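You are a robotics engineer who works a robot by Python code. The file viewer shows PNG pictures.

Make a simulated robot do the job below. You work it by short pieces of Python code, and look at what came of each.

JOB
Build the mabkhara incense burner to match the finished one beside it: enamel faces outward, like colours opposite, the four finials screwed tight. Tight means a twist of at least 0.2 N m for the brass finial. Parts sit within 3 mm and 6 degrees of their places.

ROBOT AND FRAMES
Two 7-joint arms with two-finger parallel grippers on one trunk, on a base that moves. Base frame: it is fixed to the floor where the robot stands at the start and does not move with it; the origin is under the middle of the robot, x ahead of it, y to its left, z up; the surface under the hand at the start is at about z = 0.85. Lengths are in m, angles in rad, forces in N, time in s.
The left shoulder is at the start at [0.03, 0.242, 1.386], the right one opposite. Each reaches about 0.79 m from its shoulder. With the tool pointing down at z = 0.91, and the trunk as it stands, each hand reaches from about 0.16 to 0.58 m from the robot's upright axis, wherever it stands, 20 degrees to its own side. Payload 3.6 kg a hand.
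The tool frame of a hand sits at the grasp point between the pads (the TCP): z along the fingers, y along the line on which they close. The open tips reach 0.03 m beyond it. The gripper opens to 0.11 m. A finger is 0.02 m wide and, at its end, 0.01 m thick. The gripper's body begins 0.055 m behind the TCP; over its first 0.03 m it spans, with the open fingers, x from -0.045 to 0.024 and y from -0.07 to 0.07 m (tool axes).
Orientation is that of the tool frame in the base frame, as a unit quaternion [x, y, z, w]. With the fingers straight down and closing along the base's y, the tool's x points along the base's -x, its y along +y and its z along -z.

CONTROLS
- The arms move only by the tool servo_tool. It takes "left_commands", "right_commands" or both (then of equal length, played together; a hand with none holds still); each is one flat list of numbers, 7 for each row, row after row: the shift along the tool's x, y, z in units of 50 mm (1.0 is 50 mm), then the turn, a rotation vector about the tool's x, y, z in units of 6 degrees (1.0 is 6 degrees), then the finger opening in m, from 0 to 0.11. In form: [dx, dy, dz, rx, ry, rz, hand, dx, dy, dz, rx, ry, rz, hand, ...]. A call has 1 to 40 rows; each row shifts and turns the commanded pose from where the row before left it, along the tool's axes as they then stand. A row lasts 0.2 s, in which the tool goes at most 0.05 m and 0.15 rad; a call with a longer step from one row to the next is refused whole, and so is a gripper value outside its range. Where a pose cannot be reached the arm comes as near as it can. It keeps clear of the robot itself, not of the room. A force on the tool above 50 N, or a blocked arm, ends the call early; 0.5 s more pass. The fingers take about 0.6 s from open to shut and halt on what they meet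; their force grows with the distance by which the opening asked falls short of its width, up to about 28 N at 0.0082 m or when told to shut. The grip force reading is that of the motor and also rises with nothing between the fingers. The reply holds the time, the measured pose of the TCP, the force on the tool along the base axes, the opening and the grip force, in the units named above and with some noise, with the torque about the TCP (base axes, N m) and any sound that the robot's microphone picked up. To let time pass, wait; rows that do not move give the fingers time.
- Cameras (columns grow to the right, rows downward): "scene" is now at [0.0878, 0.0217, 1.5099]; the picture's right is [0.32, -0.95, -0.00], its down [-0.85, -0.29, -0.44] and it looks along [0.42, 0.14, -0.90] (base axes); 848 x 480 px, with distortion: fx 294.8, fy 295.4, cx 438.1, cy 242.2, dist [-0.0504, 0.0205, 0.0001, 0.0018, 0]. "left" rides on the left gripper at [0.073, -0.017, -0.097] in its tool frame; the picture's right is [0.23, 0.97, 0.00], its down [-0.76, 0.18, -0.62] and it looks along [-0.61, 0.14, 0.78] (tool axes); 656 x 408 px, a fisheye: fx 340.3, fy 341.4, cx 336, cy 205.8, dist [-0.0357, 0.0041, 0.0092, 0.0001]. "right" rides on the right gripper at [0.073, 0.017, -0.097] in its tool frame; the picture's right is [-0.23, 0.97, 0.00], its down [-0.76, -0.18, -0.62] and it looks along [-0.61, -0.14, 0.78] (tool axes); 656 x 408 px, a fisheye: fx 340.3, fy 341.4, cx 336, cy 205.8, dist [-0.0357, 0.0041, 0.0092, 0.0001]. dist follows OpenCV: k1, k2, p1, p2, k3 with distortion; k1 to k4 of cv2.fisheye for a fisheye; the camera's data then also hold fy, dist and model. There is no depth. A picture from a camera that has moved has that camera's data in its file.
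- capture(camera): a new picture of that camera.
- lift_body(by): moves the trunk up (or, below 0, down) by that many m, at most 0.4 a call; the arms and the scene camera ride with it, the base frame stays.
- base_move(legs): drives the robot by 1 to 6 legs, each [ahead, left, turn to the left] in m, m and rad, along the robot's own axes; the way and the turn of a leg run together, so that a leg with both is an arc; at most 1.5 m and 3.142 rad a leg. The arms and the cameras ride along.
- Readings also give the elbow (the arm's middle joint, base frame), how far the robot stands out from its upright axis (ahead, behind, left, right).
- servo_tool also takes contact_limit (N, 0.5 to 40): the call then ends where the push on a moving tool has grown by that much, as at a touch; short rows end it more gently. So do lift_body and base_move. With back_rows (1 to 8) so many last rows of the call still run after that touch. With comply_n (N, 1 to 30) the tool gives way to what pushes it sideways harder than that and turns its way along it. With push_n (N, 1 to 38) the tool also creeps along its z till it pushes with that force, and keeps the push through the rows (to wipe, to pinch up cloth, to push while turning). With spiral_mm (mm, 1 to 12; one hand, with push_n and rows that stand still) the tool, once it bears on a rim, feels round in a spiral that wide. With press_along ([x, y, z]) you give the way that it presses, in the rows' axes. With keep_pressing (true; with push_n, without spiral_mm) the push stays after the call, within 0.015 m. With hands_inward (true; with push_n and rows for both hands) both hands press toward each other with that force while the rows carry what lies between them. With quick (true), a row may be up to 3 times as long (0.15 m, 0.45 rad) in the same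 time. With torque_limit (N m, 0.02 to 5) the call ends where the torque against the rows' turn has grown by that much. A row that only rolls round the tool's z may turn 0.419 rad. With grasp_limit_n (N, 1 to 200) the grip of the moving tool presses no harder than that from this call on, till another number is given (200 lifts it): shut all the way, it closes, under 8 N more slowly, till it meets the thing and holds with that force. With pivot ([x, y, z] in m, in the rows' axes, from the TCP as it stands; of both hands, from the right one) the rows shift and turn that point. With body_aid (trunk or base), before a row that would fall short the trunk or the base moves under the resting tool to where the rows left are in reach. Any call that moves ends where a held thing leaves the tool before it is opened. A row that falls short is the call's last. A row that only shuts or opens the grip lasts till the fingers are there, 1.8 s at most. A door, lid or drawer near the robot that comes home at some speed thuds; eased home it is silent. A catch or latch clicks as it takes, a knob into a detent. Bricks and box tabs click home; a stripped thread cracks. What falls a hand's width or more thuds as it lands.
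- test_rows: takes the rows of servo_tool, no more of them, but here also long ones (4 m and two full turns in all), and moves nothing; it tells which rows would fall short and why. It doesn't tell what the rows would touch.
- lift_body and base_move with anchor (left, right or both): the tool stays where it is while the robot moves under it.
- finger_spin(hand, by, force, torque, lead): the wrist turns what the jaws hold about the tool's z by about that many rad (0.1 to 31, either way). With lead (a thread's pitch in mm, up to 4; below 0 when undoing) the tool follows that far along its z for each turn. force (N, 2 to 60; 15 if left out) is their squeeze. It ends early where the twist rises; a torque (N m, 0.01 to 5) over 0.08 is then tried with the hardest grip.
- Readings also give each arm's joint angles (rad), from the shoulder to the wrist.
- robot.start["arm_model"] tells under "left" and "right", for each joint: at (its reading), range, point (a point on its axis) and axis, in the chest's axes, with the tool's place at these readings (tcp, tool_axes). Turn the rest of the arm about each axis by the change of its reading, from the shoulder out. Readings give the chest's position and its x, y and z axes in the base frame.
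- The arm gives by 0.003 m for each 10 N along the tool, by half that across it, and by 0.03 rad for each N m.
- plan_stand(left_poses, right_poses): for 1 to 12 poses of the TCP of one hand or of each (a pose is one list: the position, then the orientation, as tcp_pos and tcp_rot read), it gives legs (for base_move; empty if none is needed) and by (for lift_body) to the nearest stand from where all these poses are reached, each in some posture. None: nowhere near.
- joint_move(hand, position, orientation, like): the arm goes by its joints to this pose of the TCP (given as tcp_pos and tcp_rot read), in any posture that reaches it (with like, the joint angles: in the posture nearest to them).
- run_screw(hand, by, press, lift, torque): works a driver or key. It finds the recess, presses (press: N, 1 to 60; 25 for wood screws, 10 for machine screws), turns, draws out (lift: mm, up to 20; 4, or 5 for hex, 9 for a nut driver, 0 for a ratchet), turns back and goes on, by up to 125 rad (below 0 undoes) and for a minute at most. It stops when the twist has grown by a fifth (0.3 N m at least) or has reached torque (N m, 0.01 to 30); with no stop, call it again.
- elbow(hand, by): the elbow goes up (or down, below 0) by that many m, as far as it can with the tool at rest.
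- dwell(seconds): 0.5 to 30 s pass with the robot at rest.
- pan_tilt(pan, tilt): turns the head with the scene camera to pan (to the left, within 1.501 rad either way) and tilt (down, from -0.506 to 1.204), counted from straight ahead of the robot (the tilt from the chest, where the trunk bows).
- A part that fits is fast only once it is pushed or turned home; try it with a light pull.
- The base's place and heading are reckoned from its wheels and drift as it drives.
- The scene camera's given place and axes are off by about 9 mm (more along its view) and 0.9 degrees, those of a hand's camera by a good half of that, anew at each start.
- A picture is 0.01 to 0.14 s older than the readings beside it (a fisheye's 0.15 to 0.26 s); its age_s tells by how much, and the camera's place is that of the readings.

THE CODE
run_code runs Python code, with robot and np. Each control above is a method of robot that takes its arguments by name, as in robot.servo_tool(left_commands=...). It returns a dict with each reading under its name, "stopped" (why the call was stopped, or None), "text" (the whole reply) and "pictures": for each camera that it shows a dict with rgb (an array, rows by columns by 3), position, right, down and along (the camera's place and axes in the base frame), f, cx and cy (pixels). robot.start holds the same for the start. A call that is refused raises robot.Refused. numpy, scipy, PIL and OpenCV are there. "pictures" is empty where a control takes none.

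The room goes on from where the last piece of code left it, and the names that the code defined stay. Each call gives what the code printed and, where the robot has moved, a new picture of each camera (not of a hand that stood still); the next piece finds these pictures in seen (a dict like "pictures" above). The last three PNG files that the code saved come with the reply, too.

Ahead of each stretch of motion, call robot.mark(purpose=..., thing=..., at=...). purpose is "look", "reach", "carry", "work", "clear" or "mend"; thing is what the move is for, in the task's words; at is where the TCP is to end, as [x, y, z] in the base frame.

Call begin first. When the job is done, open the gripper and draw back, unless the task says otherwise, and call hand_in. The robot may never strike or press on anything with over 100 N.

Request:
begin()

```text
The code runs in /workdir/runs/start0.
t: 0.0
left_tcp_pos: [0.5302, 0.2471, 1.1416]
left_tcp_rot: [-0.001, 1.0, 0.0, 0.0]
left_contact_force: [0.0, 1.1, 0.3]
left_ft_torque: [0.03, -0.02, 0.01]
left_gripper_width: 0.1099
left_gripper_force: 0.1
left_joint angles: [1.213, 0.607, -1.101, 1.365, 1.955, -2.149, 1.4]
left_elbow: [0.2886, 0.3965, 1.2968]
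right_tcp_pos: [0.4577, -0.1265, 1.1569]
right_tcp_rot: [-0.001, 1.0, 0.0, 0.0]
right_contact_force: [-0.5, -0.9, -0.5]
right_ft_torque: [0.01, 0.01, 0.01]
right_gripper_width: 0.1102
right_gripper_force: 0.1
right_joint angles: [1.681, 0.517, -1.805, 1.677, -2.012, 1.639, -2.487]
right_elbow: [0.3125, -0.3723, 1.4023]
trunk travel left (down, up): [-0.5, 0.263]
robot x, y, heading: [0.0018, 0.0018, -0.002]
stands out: [0.581, 0.276, 0.476, 0.44]
chest position: [0.0098, 0.0003, 1.3872]
chest axes: [[0.9996, 0.0, -0.0282], [0.0, 1.0, 0.0], [0.0282, 0.0, 0.9996]]
head pan, tilt: [0.325, 1.115]
at 0 s; pictures: scene, right, left
```

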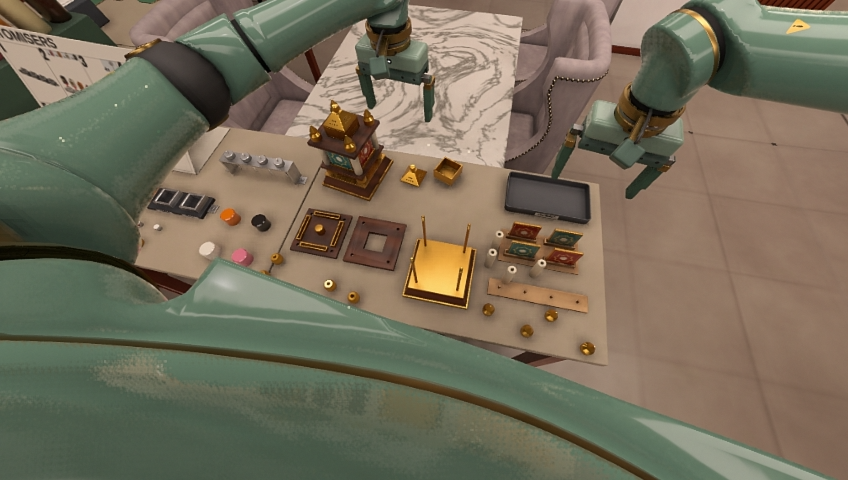

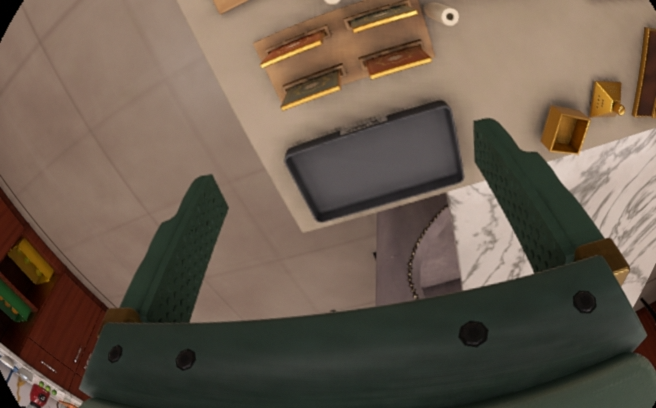

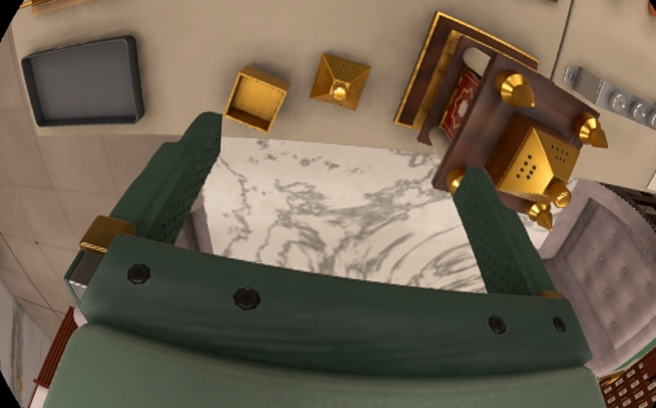

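```python
import cv2, os, json
from PIL import Image
print(robot.start.keys())
for k,v in robot.start['pictures'].items():
    print(k,{a:(b if a!='rgb' else b.shape) for a,b in v.items()})
print(robot.start['arm_model'])
def save(img,name,box=None,s=1):
    if box is not None:
        x0,y0,x1,y1=box
        img=img[y0:y1,x0:x1]
    if s!=1: img=cv2.resize(img,None,fx=s,fy=s,interpolation=cv2.INTER_CUBIC)
    Image.fromarray(img).save(name)
P0=robot.start['pictures']
save(P0['scene']['rgb'],'a.png',(250,80,440,330),5)
save(P0['scene']['rgb'],'b.png',(390,150,620,370),5)
print(os.getcwd())
```

```text
dict_keys(['stopped', 'text', 't', 'left_tcp_pos', 'left_tcp_rot', 'left_contact_force', 'left_ft_torque', 'left_gripper_width', 'left_gripper_force', 'left_joint angles', 'left_elbow', 'right_tcp_pos', 'right_tcp_rot', 'right_contact_force', 'right_ft_torque', 'right_gripper_width', 'right_gripper_force', 'right_joint angles', 'right_elbow', 'trunk travel left (down, up)', 'robot x, y, heading', 'stands out', 'chest position', 'chest axes', 'head pan, tilt', 'pictures', 'arm_model'])
scene {'position': array([0.0878, 0.0217, 1.5099]), 'right': array([ 3.191e-01, -9.477e-01, -1.000e-04]), 'down': array([-0.8514, -0.2866, -0.4393]), 'along': array([ 0.4163,  0.1403, -0.8983]), 'f': 294.8, 'cx': 438.1, 'cy': 242.2, 'fy': 295.4, 'dist': array([-0.0504,  0.0205,  0.0001,  0.0018,  0.    ]), 'model': 'radial', 'age_s': 0.116, 'rgb': (480, 848, 3)}
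right {'position': array([ 0.3857, -0.1086,  1.2534]), 'right': array([ 0.2272,  0.9739, -0.0011]), 'down': array([ 0.7621, -0.1772,  0.6227]), 'along': array([ 0.6062, -0.1423, -0.7824]), 'f': 340.3, 'cx': 336.0, 'cy': 205.8, 'fy': 341.4, 'dist': array([-0.0357,  0.0041,  0.0092,  0.0001]), 'model': 'fisheye', 'age_s': 0.205, 'rgb': (408, 656, 3)}
left {'position': array([0.4576, 0.2273, 1.239 ]), 'right': array([-2.287e-01,  9.735e-01, -1.000e-04]), 'down': array([0.7622, 0.1791, 0.6221]), 'along': array([ 0.6056,  0.1422, -0.783 ]), 'f': 340.3, 'cx': 336.0, 'cy': 205.8, 'fy': 341.4, 'dist': array([-0.0357,  0.0041,  0.0092,  0.0001]), 'model': 'fisheye', 'age_s': 0.219, 'rgb': (408, 656, 3)}
{'left': {'at': [1.21283, 0.60807, -1.10183, 1.36502, 1.95512, -2.14833, 1.3994], 'range': [[-1.15192, 2.96706], [-0.40143, 2.56563], [-2.56563, 2.56563], [0.03491, 2.51327], [-2.86234, 2.86234], [-2.86234, 2.86234], [-3.00197, 3.00197]], 'point': [[0.0193, 0.1736, 0.0003], [0.0193, 0.2416, 0.0003], [0.0913, 0.2951, -0.0266], [0.2777, 0.3985, -0.0822], [0.3677, 0.3639, -0.0752], [0.5203, 0.2464, -0.0397], [0.5218, 0.2464, -0.0946]], 'axis': [[0.0, -1.0, 0.0], [0.35, 0.0, 0.9368], [-0.7689, -0.5713, 0.2872], [-0.0703, -0.371, -0.926], [-0.7792, 0.6, -0.1812], [-0.8669, -0.1485, 0.4759], [-0.0282, 0.0, 0.9996]], 'slides': [False, False, False, False, False, False, False], 'tcp': [0.5257, 0.2464, -0.2296], 'tool_axes': [[-0.9996, -0.001, -0.0282], [-0.001, 1.0, -0.0001], [0.0282, 0.0, -0.9996]]}, 'right': {'at': [1.67988, 0.51644, -1.80502, 1.67744, -2.01167, 1.63974, -2.4864], 'range': [[-1.15192, 2.96706], [-0.40143, 2.56563], [-2.56563, 2.56563], [0.03491, 2.51327], [-2.86234, 2.86234], [-2.86234, 2.86234], [-3.00197, 3.00197]], 'point': [[0.0193, -0.1737, 0.0002], [0.0193, -0.2418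, 0.0002], [0.1002, -0.288, 0.0091], [0.3036, -0.3712, 0.0247], [0.3679, -0.3005, 0.0096], [0.4477, -0.1255, -0.027], [0.4493, -0.1255, -0.082]], 'axis': [[0.0, -1.0, 0.0], [0.1094, 0.0, -0.994], [0.8644, -0.4938, 0.0951], [0.0076, 0.2018, 0.9794], [0.4079, 0.8936, -0.1873], [-0.5138, 0.6863, -0.5148], [0.0279, -0.0001, -0.9996]], 'slides': [False, False, False, False, False, False, False], 'tcp': [0.453, -0.1255, -0.217], 'tool_axes': [[-0.9996, -0.0005, -0.0279], [-0.0005, 1.0, -0.0001], [0.0279, -0.0001, -0.9996]]}}
/workdir/runs/start0
at 0 s; pictures: a.png, b.png
```

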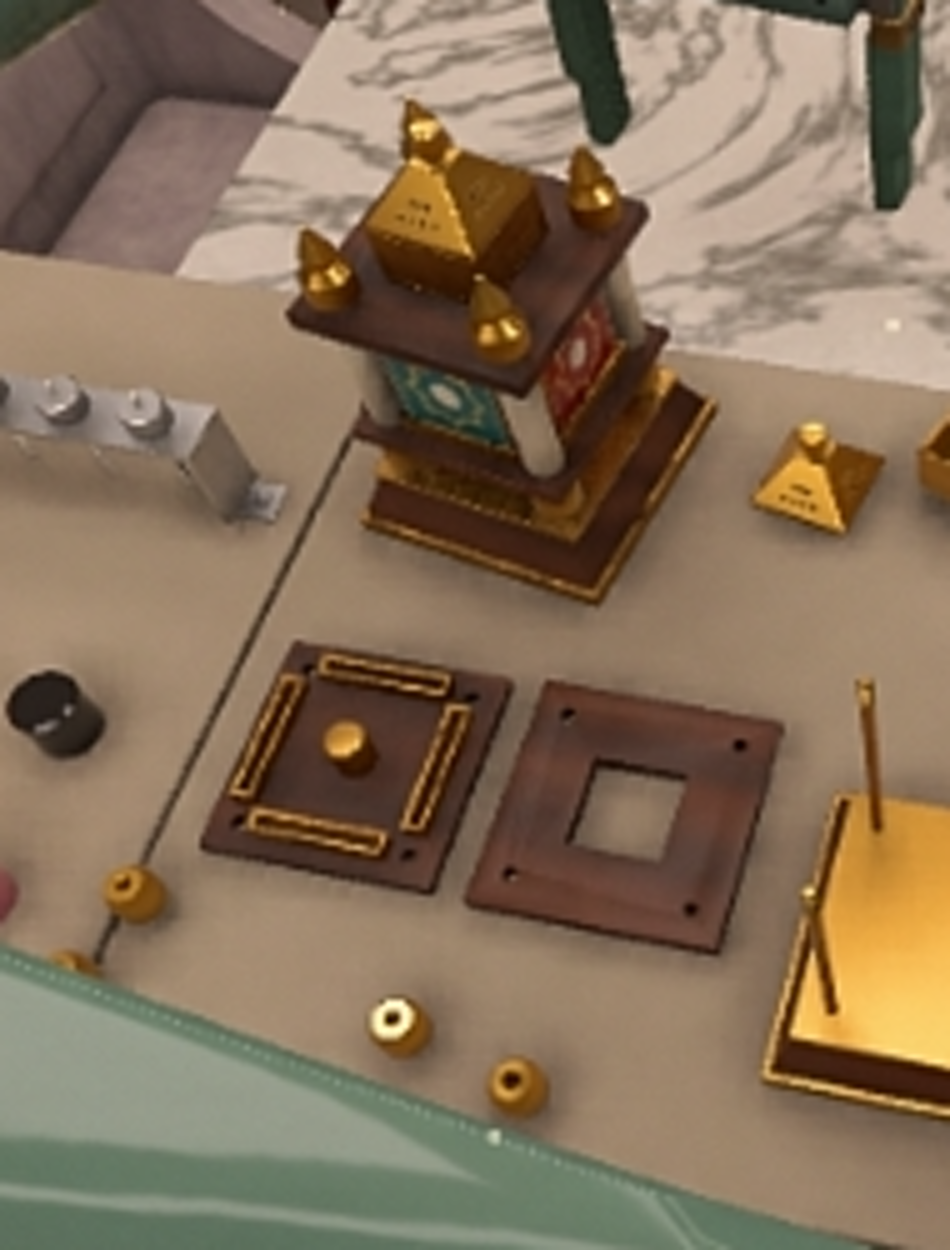

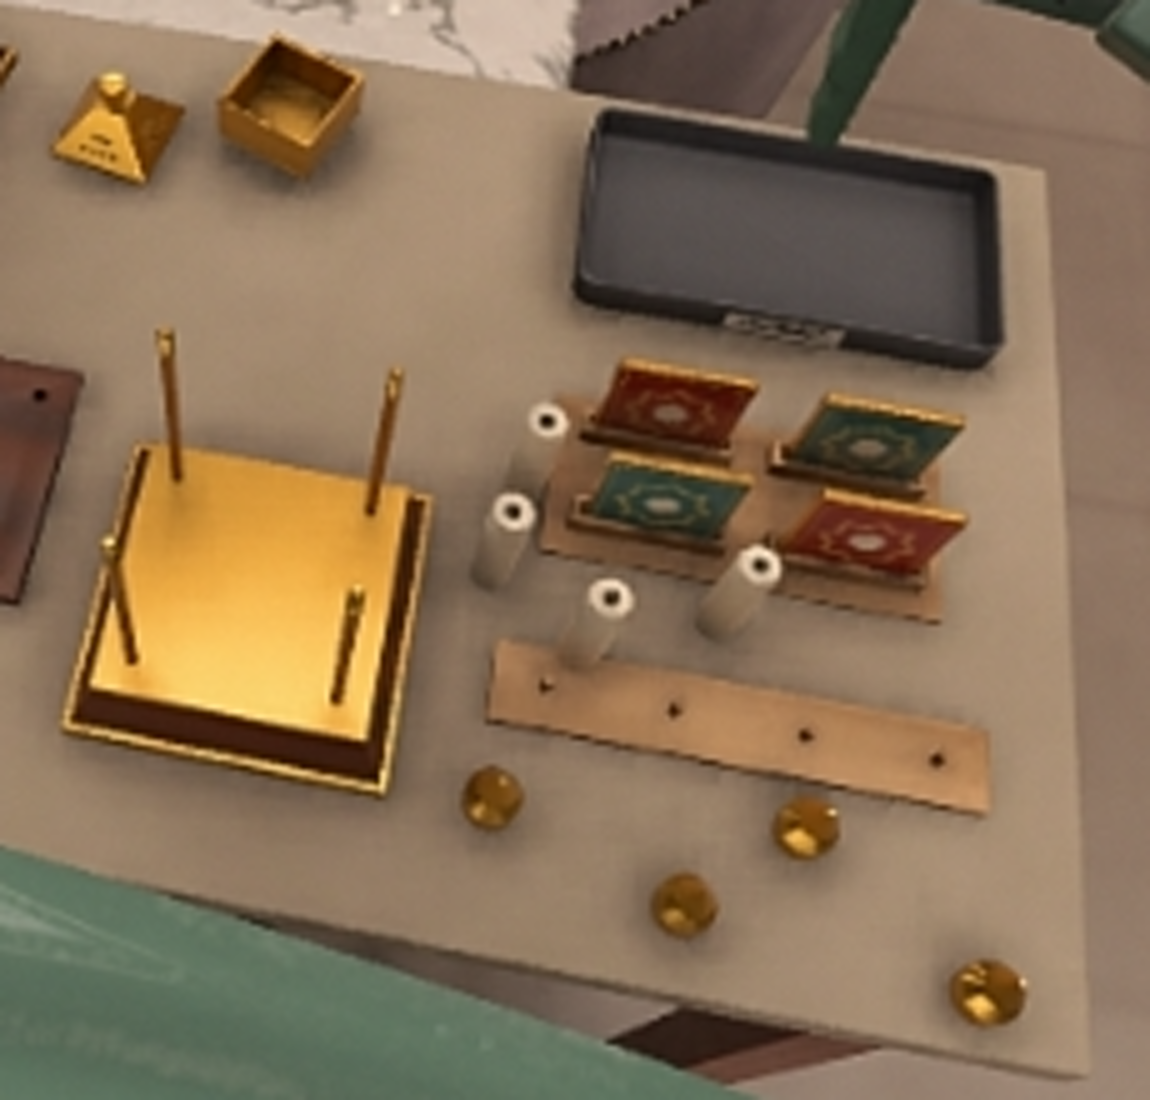

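```python
from scipy.spatial.transform import Rotation as Rot
import time
def avg(cam,n=6):
    ps=[robot.capture(camera=cam) for i in range(n)]
    p=dict(ps[-1]['pictures'][cam])
    p['rgb']=np.clip(np.mean([q['pictures'][cam]['rgb'].astype(float) for q in ps],0)+.5,0,255).astype(np.uint8)
    for k in ('position','right','down','along'):
        p[k]=np.mean([q['pictures'][cam][k] for q in ps],0)
    p['cam']=cam
    p['r']={k:v for k,v in ps[-1].items() if k!='pictures'}
    return p
def camR(p):
    R=np.array([p['right'],p['down'],p['along']]).T
    u,s,vt=np.linalg.svd(R); return u@vt
def KK(p): return np.array([[p['f'],0,p['cx']],[0,p['fy'],p['cy']],[0,0,1.]])
def proj_c(p,X):
    X=np.atleast_2d(X)
    d=p['dist']
    if p['model']=='fisheye':
        r=np.hypot(X[:,0],X[:,1])+1e-12; th=np.arctan2(r,X[:,2])
        td=th*(1+d[0]*th**2+d[1]*th**4+d[2]*th**6+d[3]*th**8)
        x=X[:,0]/r*td;y=X[:,1]/r*td
    else:
        a=X[:,0]/X[:,2];b=X[:,1]/X[:,2];r2=a*a+b*b
        k=1+d[0]*r2+d[1]*r2**2+d[4]*r2**3
        x=a*k+2*d[2]*a*b+d[3]*(r2+2*a*a); y=b*k+d[2]*(r2+2*b*b)+2*d[3]*a*b
    return np.stack([p['f']*x+p['cx'],p['fy']*y+p['cy']],1)
def proj(p,X):
    X=np.atleast_2d(np.array(X,float))
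    return proj_c(p,(X-p['position'])@camR(p))
def ray(p,uv):
    uv=np.array(uv,float).reshape(-1,1,2)
    if p['model']=='fisheye':
        x=(uv[:,0,0]-p['cx'])/p['f'];y=(uv[:,0,1]-p['cy'])/p['fy'];td=np.hypot(x,y)+1e-12;th=td.copy();d=p['dist']
        for i in range(20):
            th=td/(1+d[0]*th**2+d[1]*th**4+d[2]*th**6+d[3]*th**8)
        v=np.stack([x/td*np.sin(th),y/td*np.sin(th),np.cos(th)],1)
    else:
        n=cv2.undistortPoints(uv,KK(p),np.array(p['dist'])).reshape(-1,2)
        v=np.c_[n,np.ones(len(n))]; v/=np.linalg.norm(v,axis=1)[:,None]
    return v@camR(p).T
def onz(p,uv,z):
    v=ray(p,uv); t=(z-p['position'][2])/v[:,2]
    return p['position']+v*t[:,None]
def ortho(p,z,x0,x1,y0,y1,res=0.0005,grid=0.05):
    xs=np.arange(x1,x0,-res);ys=np.arange(y1,y0,-res)
    X,Y=np.meshgrid(xs,ys,indexing='ij')
    uv=proj(p,np.stack([X.ravel(),Y.ravel(),np.full(X.size,z)],1)).reshape(X.shape+(2,)).astype(np.float32)
    im=cv2.remap(p['rgb'],uv[...,0],uv[...,1],cv2.INTER_CUBIC)
    if grid:
        for x in np.arange(np.ceil(x0/grid)*grid,x1,grid):
            r=int(round((x1-x)/res)); cv2.line(im,(0,r),(12,r),(0,255,255),1); cv2.putText(im,'%.3f'%x,(14,r+4),0,0.4,(0,255,255),1)
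            for y in np.arange(np.ceil(y0/grid)*grid,y1,grid):
                c=int(round((y1-y)/res)); cv2.drawMarker(im,(c,r),(0,255,255),cv2.MARKER_CROSS,5,1)
        for y in np.arange(np.ceil(y0/grid)*grid,y1,grid):
            c=int(round((y1-y)/res)); cv2.putText(im,'%.3f'%y,(c-20,12),0,0.4,(0,255,255),1)
    return im
np.set_printoptions(precision=4,suppress=True,linewidth=160)
S0=avg('scene',10);L0=avg('left',6);R0=avg('right',6)
print(S0['r']['t'])
save(ortho(S0,0.85,0.12,0.62,-0.3,0.45,0.0005),'a.png')
save(L0['rgb'],'b.png',(200,0,656,260),3)
save(R0['rgb'],'c.png',(200,0,656,260),3)
```

```text
Traceback (most recent call last):
  File "code2", line 61, in <module>
    print(S0['r']['t'])
          ~~~~~~~^^^^^
KeyError: 't'
at 0 s; pictures: none, as the robot has not moved
```

```python
print(S0['r'])
save(ortho(S0,0.85,0.12,0.62,-0.3,0.45,0.0005),'a.png')
save(L0['rgb'],'b.png',(200,0,656,260),3)
save(R0['rgb'],'c.png',(200,0,656,260),3)
```

```text
{'stopped': None, 'text': 'taken', 'taken': ''}
at 0 s; pictures: a.png, b.png, c.png
```

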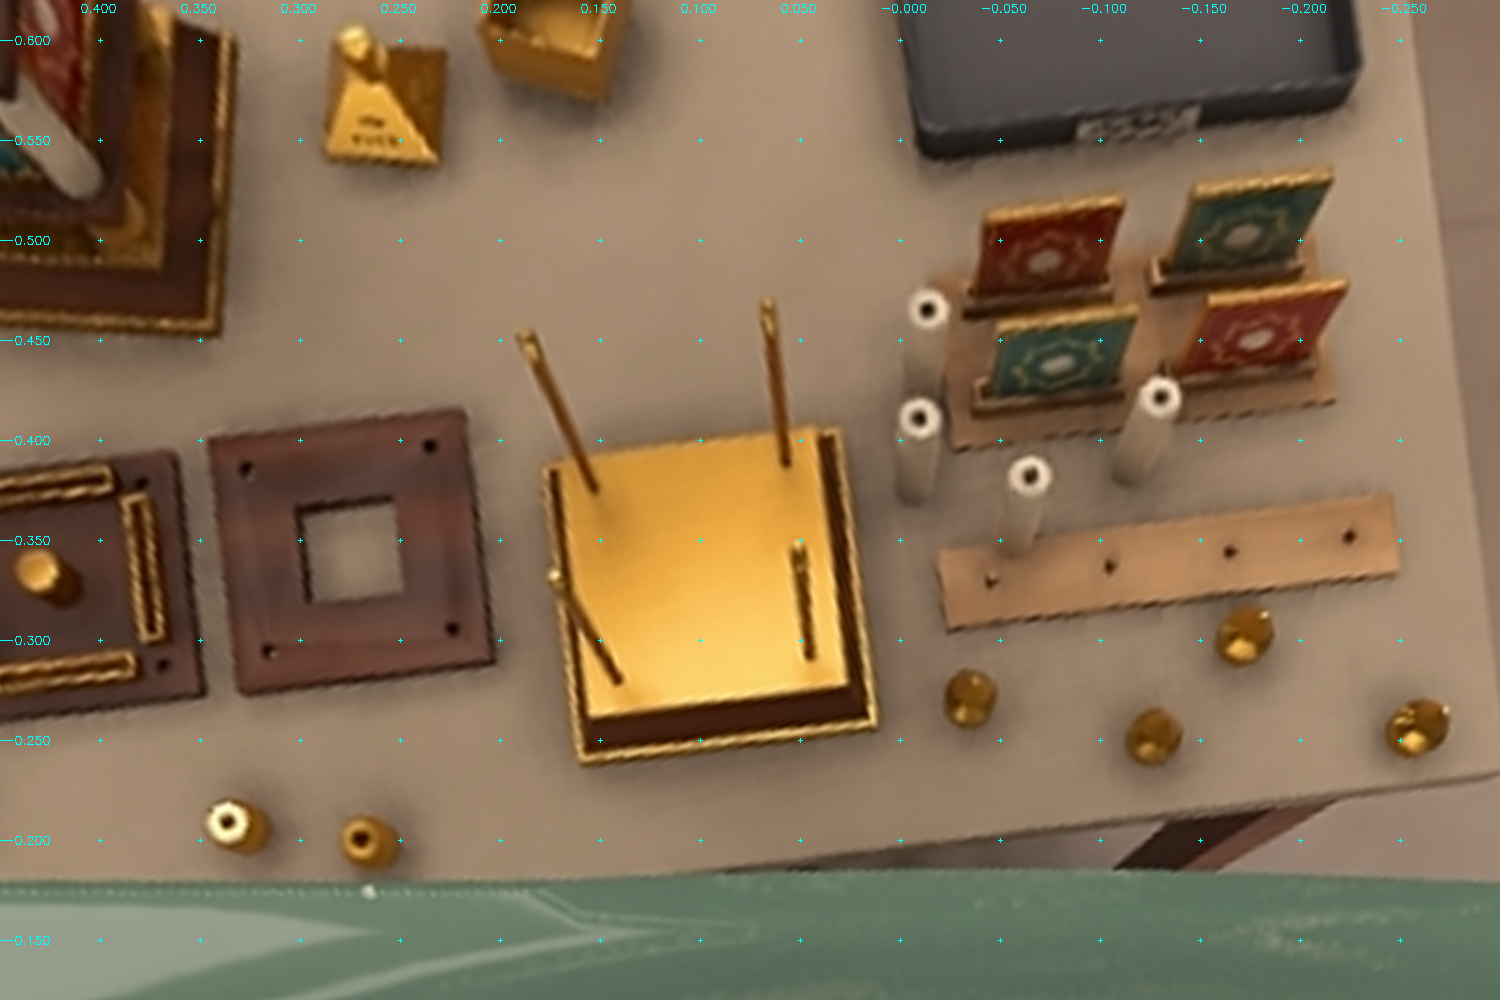

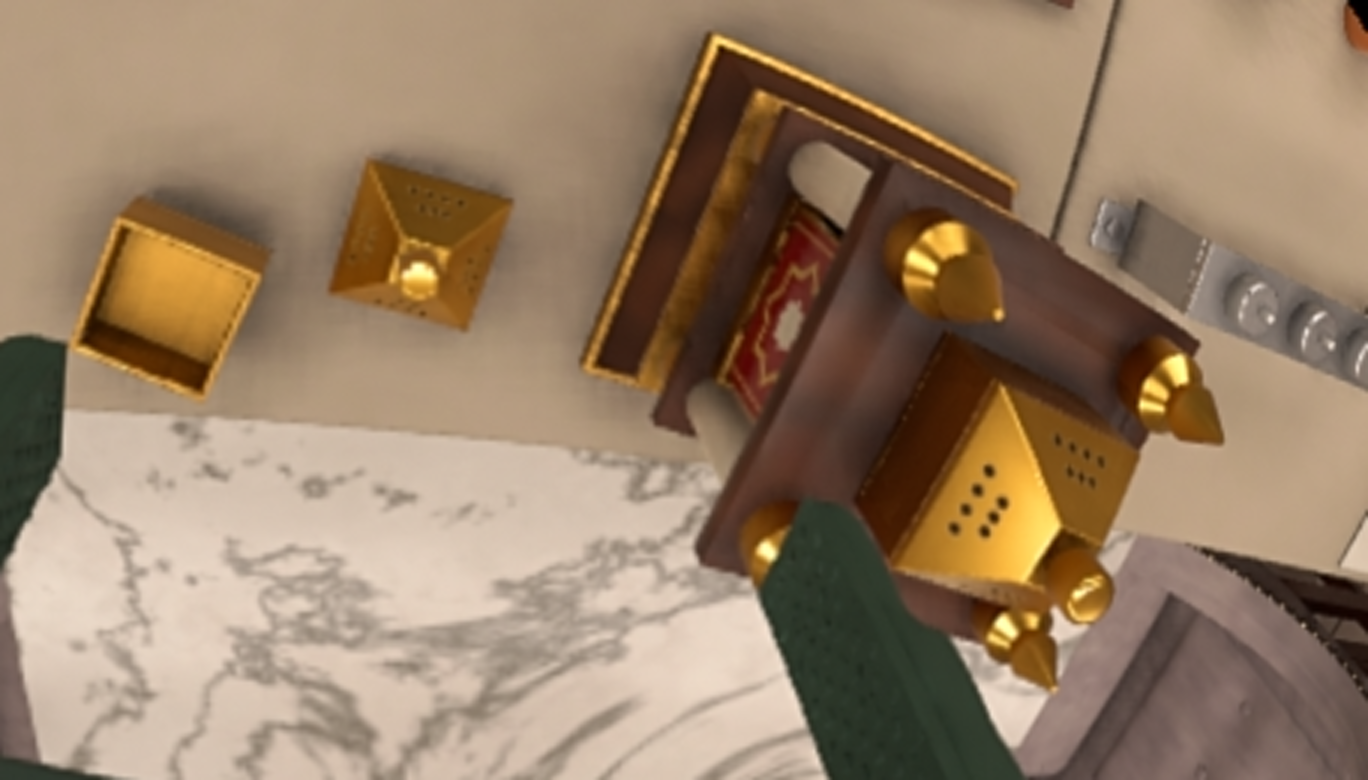

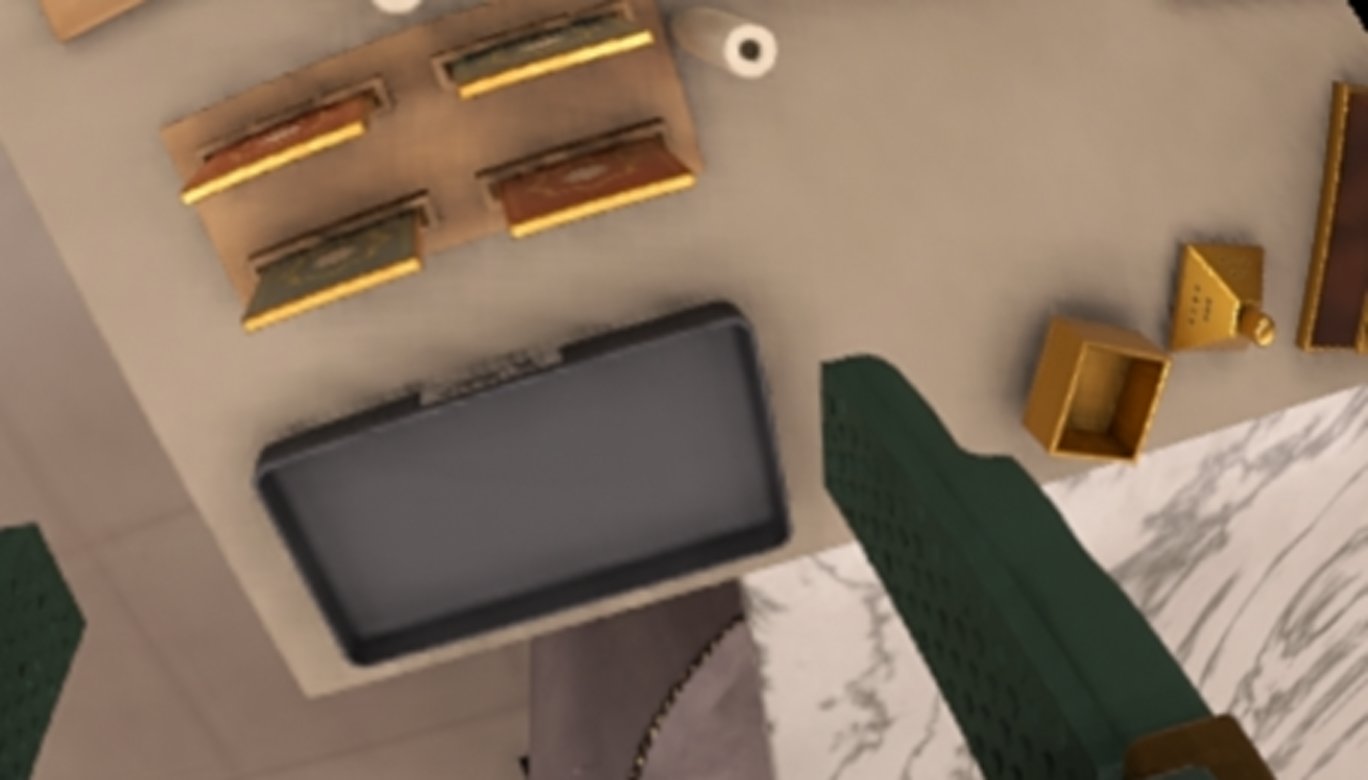

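```python
def uvc(pts,x0,y0,s): return (np.array(pts,float).reshape(-1,2)+.5)/s-.5+[x0,y0]
def tri(obs):
    A=np.zeros((3,3));b=np.zeros(3);rs=[]
    for p,uv in obs:
        v=ray(p,uv)[0];M=np.eye(3)-np.outer(v,v);A+=M;b+=M@p['position'];rs.append((M,p['position']))
    X=np.linalg.solve(A,b)
    return X,[round(float(np.linalg.norm(M@(X-c)))*1000,1) for M,c in rs]
pr={'base n-':((598,600),(713,35)),'base f-':((716,405),(585,368)),'base n+':((363,520),(1017,187)),
'top n-':((527,385),(890,160)),'top f-':((648,205),(705,555)),'top n+':((290,315),(1197,343)),
'fin n-':((482,278),(1002,317)),'fin n+':((307,228),(1222,443)),'fin f+':((408,98),(1055,688)),'knob':((424,128),(1088,595)),
'floor f-':((667,332),(655,415)),'brass n-':((578,540),(755,92)),'lidknob':((813,432),(420,275)),'lid n-':((842,531),(372,160))}
for k,(a,b) in pr.items():
    print(k,*tri([(S0,uvc(a,250,80,5)),(L0,uvc(b,200,0,3))]))
pr={'col':((547,421),(750,49)),'pan':((625,362),(695,180)),'pan2':((963,420),(245,327)),'table':((1045,170),(310,697)),'rack':((940,620),(160,130)),'lidknob':((113,83),(1263,328))}
for k,(a,b) in pr.items():
    print(k,*tri([(S0,uvc(a,390,150,5)),(R0,uvc(b,200,0,3))]))
def zoom(p,name,box,s,pts=None,lines=None,step=10,gain=1):
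    x0,y0,x1,y1=box
    im=p['rgb'][y0:y1,x0:x1]
    if gain!=1: im=(255*(im/255.)**(1/gain)).astype(np.uint8)
    im=cv2.resize(im,None,fx=s,fy=s,interpolation=cv2.INTER_CUBIC).copy()
    f=lambda u:(np.array(u,float)-[x0,y0]+.5)*s-.5
    for x in range(-(-x0//step)*step,x1,step):
        c=int(round(f([x,0])[0]));cv2.line(im,(c,0),(c,8),(0,255,255),1);cv2.putText(im,str(x),(c-12,20),0,0.38,(0,255,255),1)
    for y in range(-(-y0//step)*step,y1,step):
        c=int(round(f([0,y])[1]));cv2.line(im,(0,c),(8,c),(0,255,255),1);cv2.putText(im,str(y),(10,c+4),0,0.38,(0,255,255),1)
    if pts is not None:
        for u in np.atleast_2d(pts): cv2.drawMarker(im,tuple(int(round(a)) for a in f(u)),(0,255,0),cv2.MARKER_CROSS,9,1)
    if lines is not None:
        for L in lines: cv2.polylines(im,[np.round(f(L)*16).astype(np.int32)],False,(0,255,0),1,cv2.LINE_AA,4)
    Image.fromarray(im).save(name)
zoom(S0,'a.png',(300,95,400,205),10,gain=1.4)
zoom(S0,'b.png',(250,200,420,315),8,gain=1.4)
zoom(S0,'c.png',(0,0,300,300),4,step=20)
```

```text
base n- [0.461  0.3476 0.8393] [0.9, 0.9]
base f- [0.6231 0.3472 0.8211] [0.3, 0.3]
base n+ [0.4687 0.5005 0.8412] [3.6, 3.6]
top n- [0.4734 0.3554 0.9937] [2.2, 2.2]
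top f- [0.6126 0.3592 0.9781] [1.9, 1.9]
top n+ [0.4786 0.4842 0.996 ] [4.0, 4.0]
fin n- [0.4938 0.3771 1.0347] [3.1, 3.1]
fin n+ [0.4953 0.4654 1.0403] [4.7, 4.7]
fin f+ [0.5902 0.4647 1.0374] [4.1, 4.1]
knob [0.5417 0.4195 1.0672] [3.1, 3.1]
floor f- [0.605  0.3582 0.8961] [0.3, 0.3]
brass n- [0.4763 0.3602 0.869 ] [1.4, 1.4]
lidknob [0.578  0.2607 0.8789] [1.1, 1.1]
lid n- [0.5473 0.2347 0.8398] [1.2, 1.2]
col [ 0.4382 -0.0071  0.9045] [5.3, 5.3]
pan [ 0.4829 -0.0344  0.9036] [6.6, 6.6]
pan2 [ 0.5227 -0.2097  0.8666] [0.0, 0.0]
table [ 0.9324 -0.3295  0.6211] [7.8, 7.8]
rack [ 0.4398 -0.2319  0.8124] [0.8, 0.8]
lidknob [0.5702 0.2572 0.9005] [8.4, 8.4]
at 0 s; pictures: a.png, b.png, c.png
```

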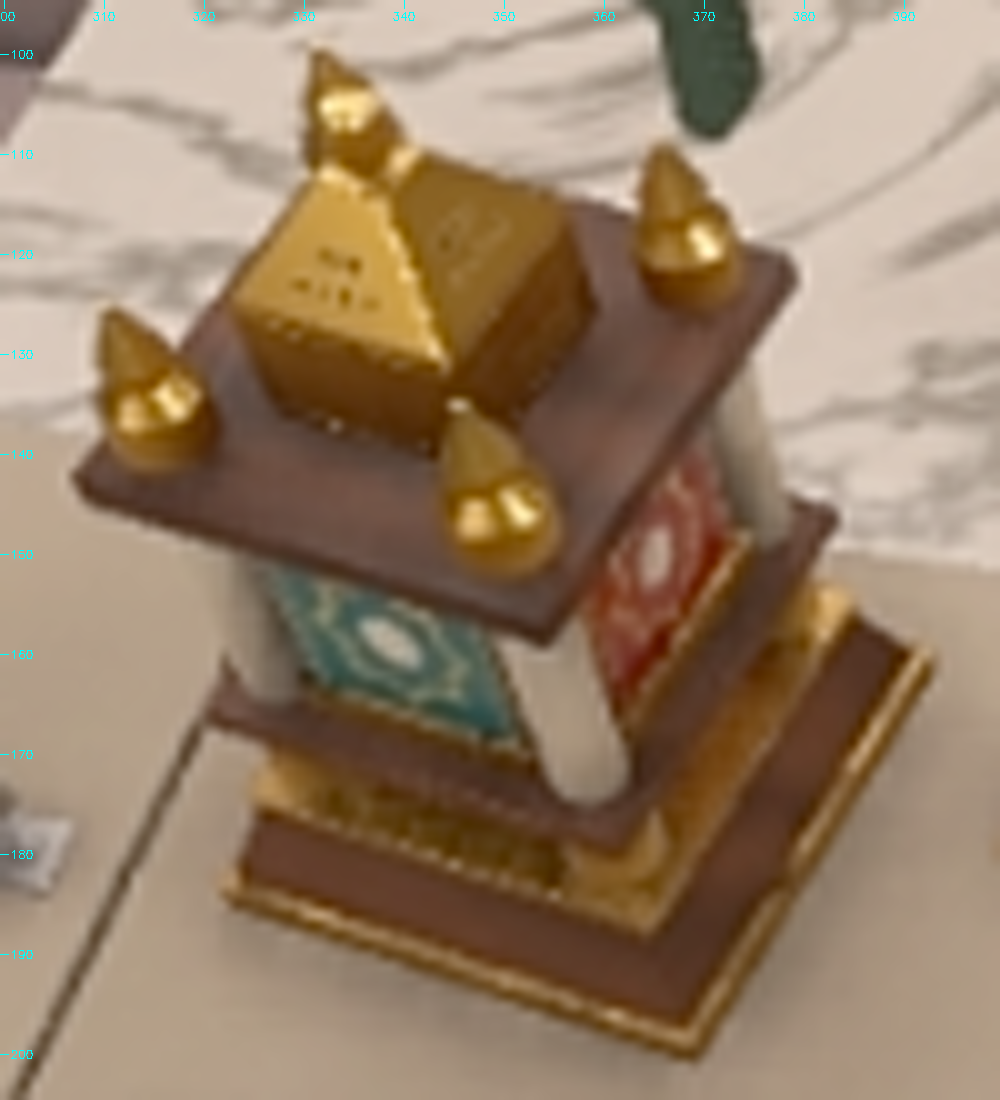

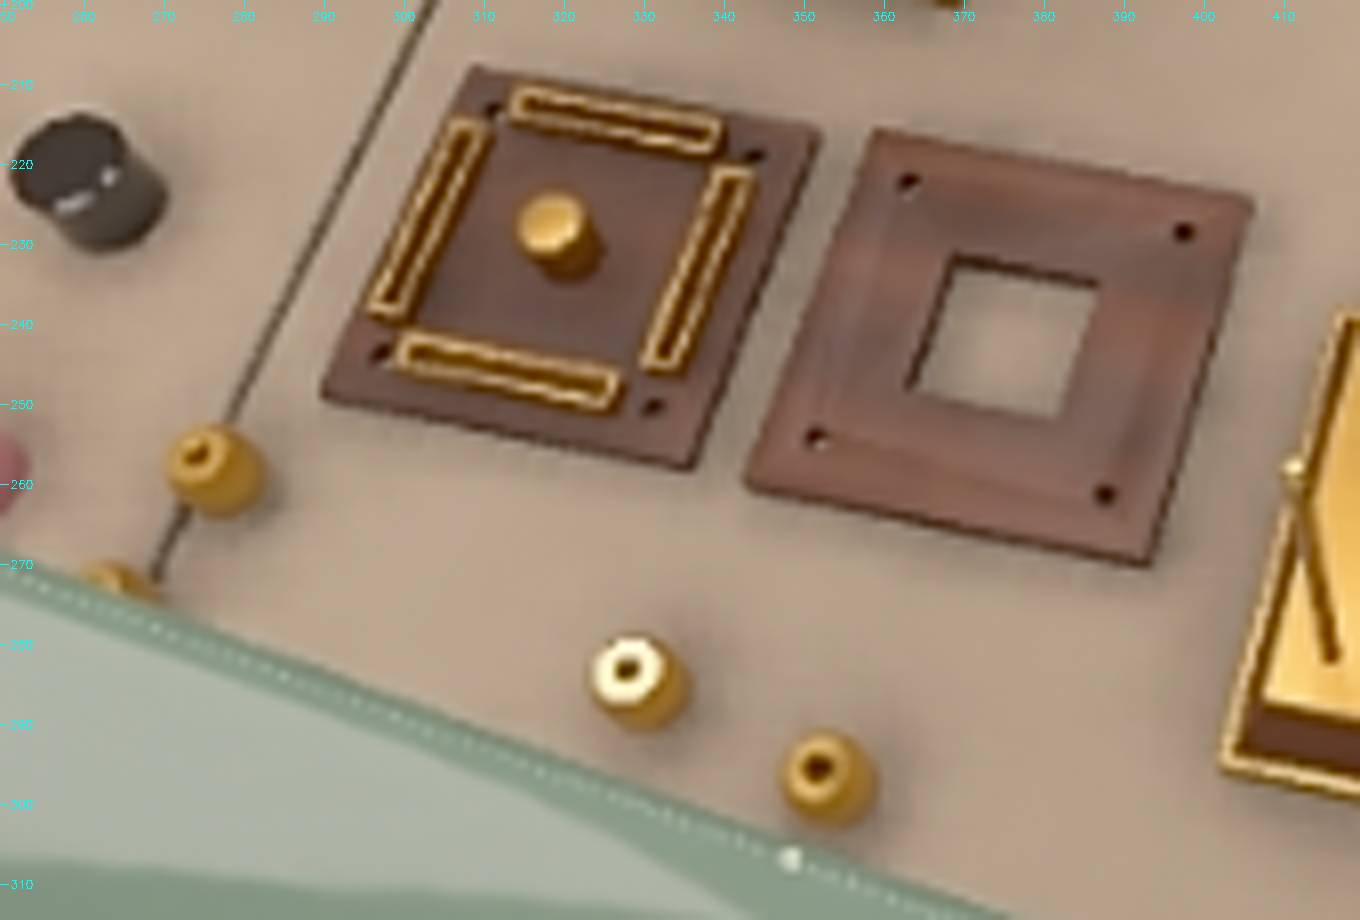

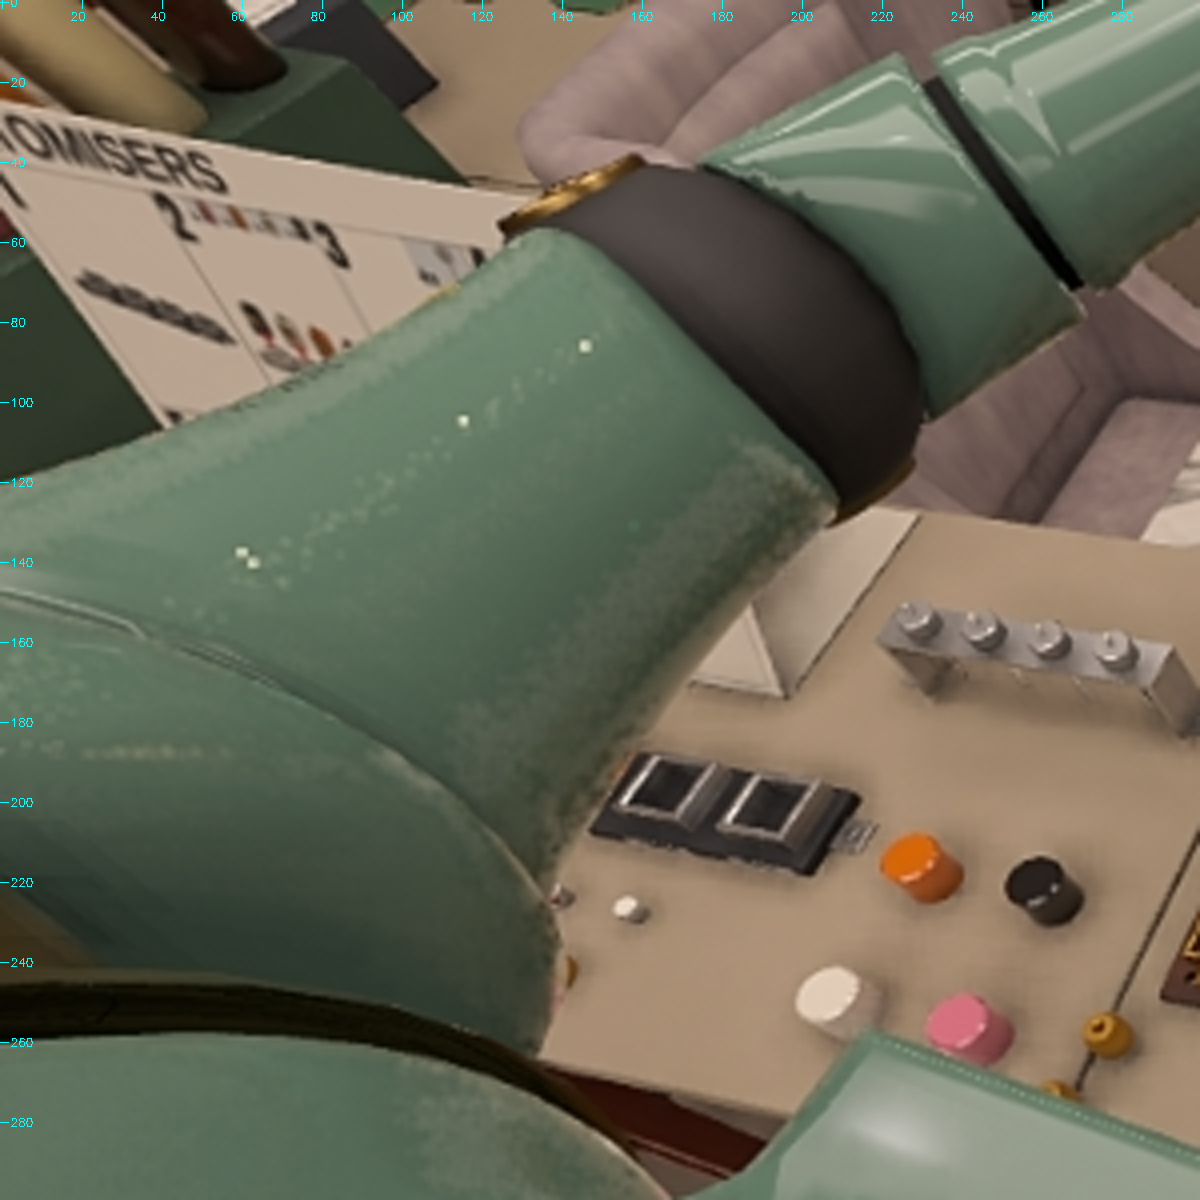

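```python
for cam in ('left','right'):
    ps=[robot.capture(camera=cam)['pictures'][cam] for i in range(5)]
    for p in ps: print(p['position'],p['right'],p['along'],p['age_s'])
print(robot.start['left_tcp_pos'],robot.start['left_tcp_rot'],robot.start['right_tcp_pos'],robot.start['right_tcp_rot'])
zoom(S0,'a.png',(540,40,720,210),6,gain=1.3)
zoom(S0,'b.png',(340,0,460,130),7,gain=1.3)
zoom(L0,'c.png',(0,0,656,408),2,step=20,gain=1.8)
print(onz(S0,[(352,295.5),(327.7,283.2),(274,256.3),(262.5,271.5)],0.87))
print(onz(S0,uvc([(165,330),(395,370),(108,540),(356,590)],390,150,5),1.01))
print(onz(S0,uvc([(177,480),(372,513),(133,662),(337,702)],390,150,5),0.88))
def Rz(a): return Rot.from_euler('z',a,degrees=True).as_matrix()
RD=np.diag([-1.,1,-1])
def down(yaw): return Rz(yaw)@RD
def pose(p,R): return list(map(float,p))+list(map(float,Rot.from_matrix(R).as_quat()))
for nm,l,r in [('spacers',[pose([.2,.265,.883],down(0)),pose([.21,.33,.883],down(0)),pose([.21,.5,.883],down(0)),pose([.16,.5,.883],down(0)),pose([.373,.055,1.07],down(0)),pose([.28,.043,.96],down(0)),pose([.33,.42,.89],down(0))],None),
   ('bowl',[pose([.59,.165,.89],down(-15)),pose([.57,.26,.9],down(0))],None),
   ('right',None,[pose([.25,-.25,.88],down(0)),pose([.36,.147,1.12],down(0)),pose([.27,.135,.98],down(0)),pose([.48,-.16,.92],down(7))])]:
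    kw={}
    if l: kw['left_poses']=l
    if r: kw['right_poses']=r
    print(nm,robot.plan_stand(**kw)['text'])
```

```text
[0.4576 0.2273 1.239 ] [-0.2287  0.9735 -0.0001] [ 0.6056  0.1422 -0.783 ] 0.219
[0.4576 0.2273 1.239 ] [-0.2287  0.9735 -0.0001] [ 0.6056  0.1422 -0.783 ] 0.219
[0.4576 0.2273 1.239 ] [-0.2287  0.9735 -0.0001] [ 0.6056  0.1422 -0.783 ] 0.219
[0.4576 0.2273 1.239 ] [-0.2287  0.9735 -0.0001] [ 0.6056  0.1422 -0.783 ] 0.219
[0.4576 0.2273 1.239 ] [-0.2287  0.9735 -0.0001] [ 0.6056  0.1422 -0.783 ] 0.219
[ 0.3857 -0.1086  1.2534] [ 0.2272  0.9739 -0.0011] [ 0.6062 -0.1423 -0.7824] 0.205
[ 0.3857 -0.1086  1.2534] [ 0.2272  0.9739 -0.0011] [ 0.6062 -0.1423 -0.7824] 0.205
[ 0.3857 -0.1086  1.2534] [ 0.2272  0.9739 -0.0011] [ 0.6062 -0.1423 -0.7824] 0.205
[ 0.3857 -0.1086  1.2534] [ 0.2272  0.9739 -0.0011] [ 0.6062 -0.1423 -0.7824] 0.205
[ 0.3857 -0.1086  1.2534] [ 0.2272  0.9739 -0.0011] [ 0.6062 -0.1423 -0.7824] 0.205
[0.5302, 0.2471, 1.1416] [-0.001, 1.0, 0.0, 0.0] [0.4577, -0.1265, 1.1569] [-0.001, 1.0, 0.0, 0.0]
[[0.1975 0.2619 0.87  ]
 [0.2054 0.3274 0.87  ]
 [0.223  0.4832 0.87  ]
 [0.1804 0.4881 0.87  ]]
[[0.365  0.1474 1.01  ]
 [0.3766 0.0563 1.01  ]
 [0.2738 0.1367 1.01  ]
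 [0.2841 0.0445 1.01  ]]
[[0.3614 0.1466 0.88  ]
 [0.3744 0.0543 0.88  ]
 [0.2705 0.1349 0.88  ]
 [0.282  0.0432 0.88  ]]
spacers legs: []
by: 0.0
bowl legs: [[0.075, 0.0, 0.0]]
by: -0.2
right legs: [[0.075, 0.0, 0.0]]
by: 0.0
at 0 s; pictures: scene, a.png, b.png, c.png
```

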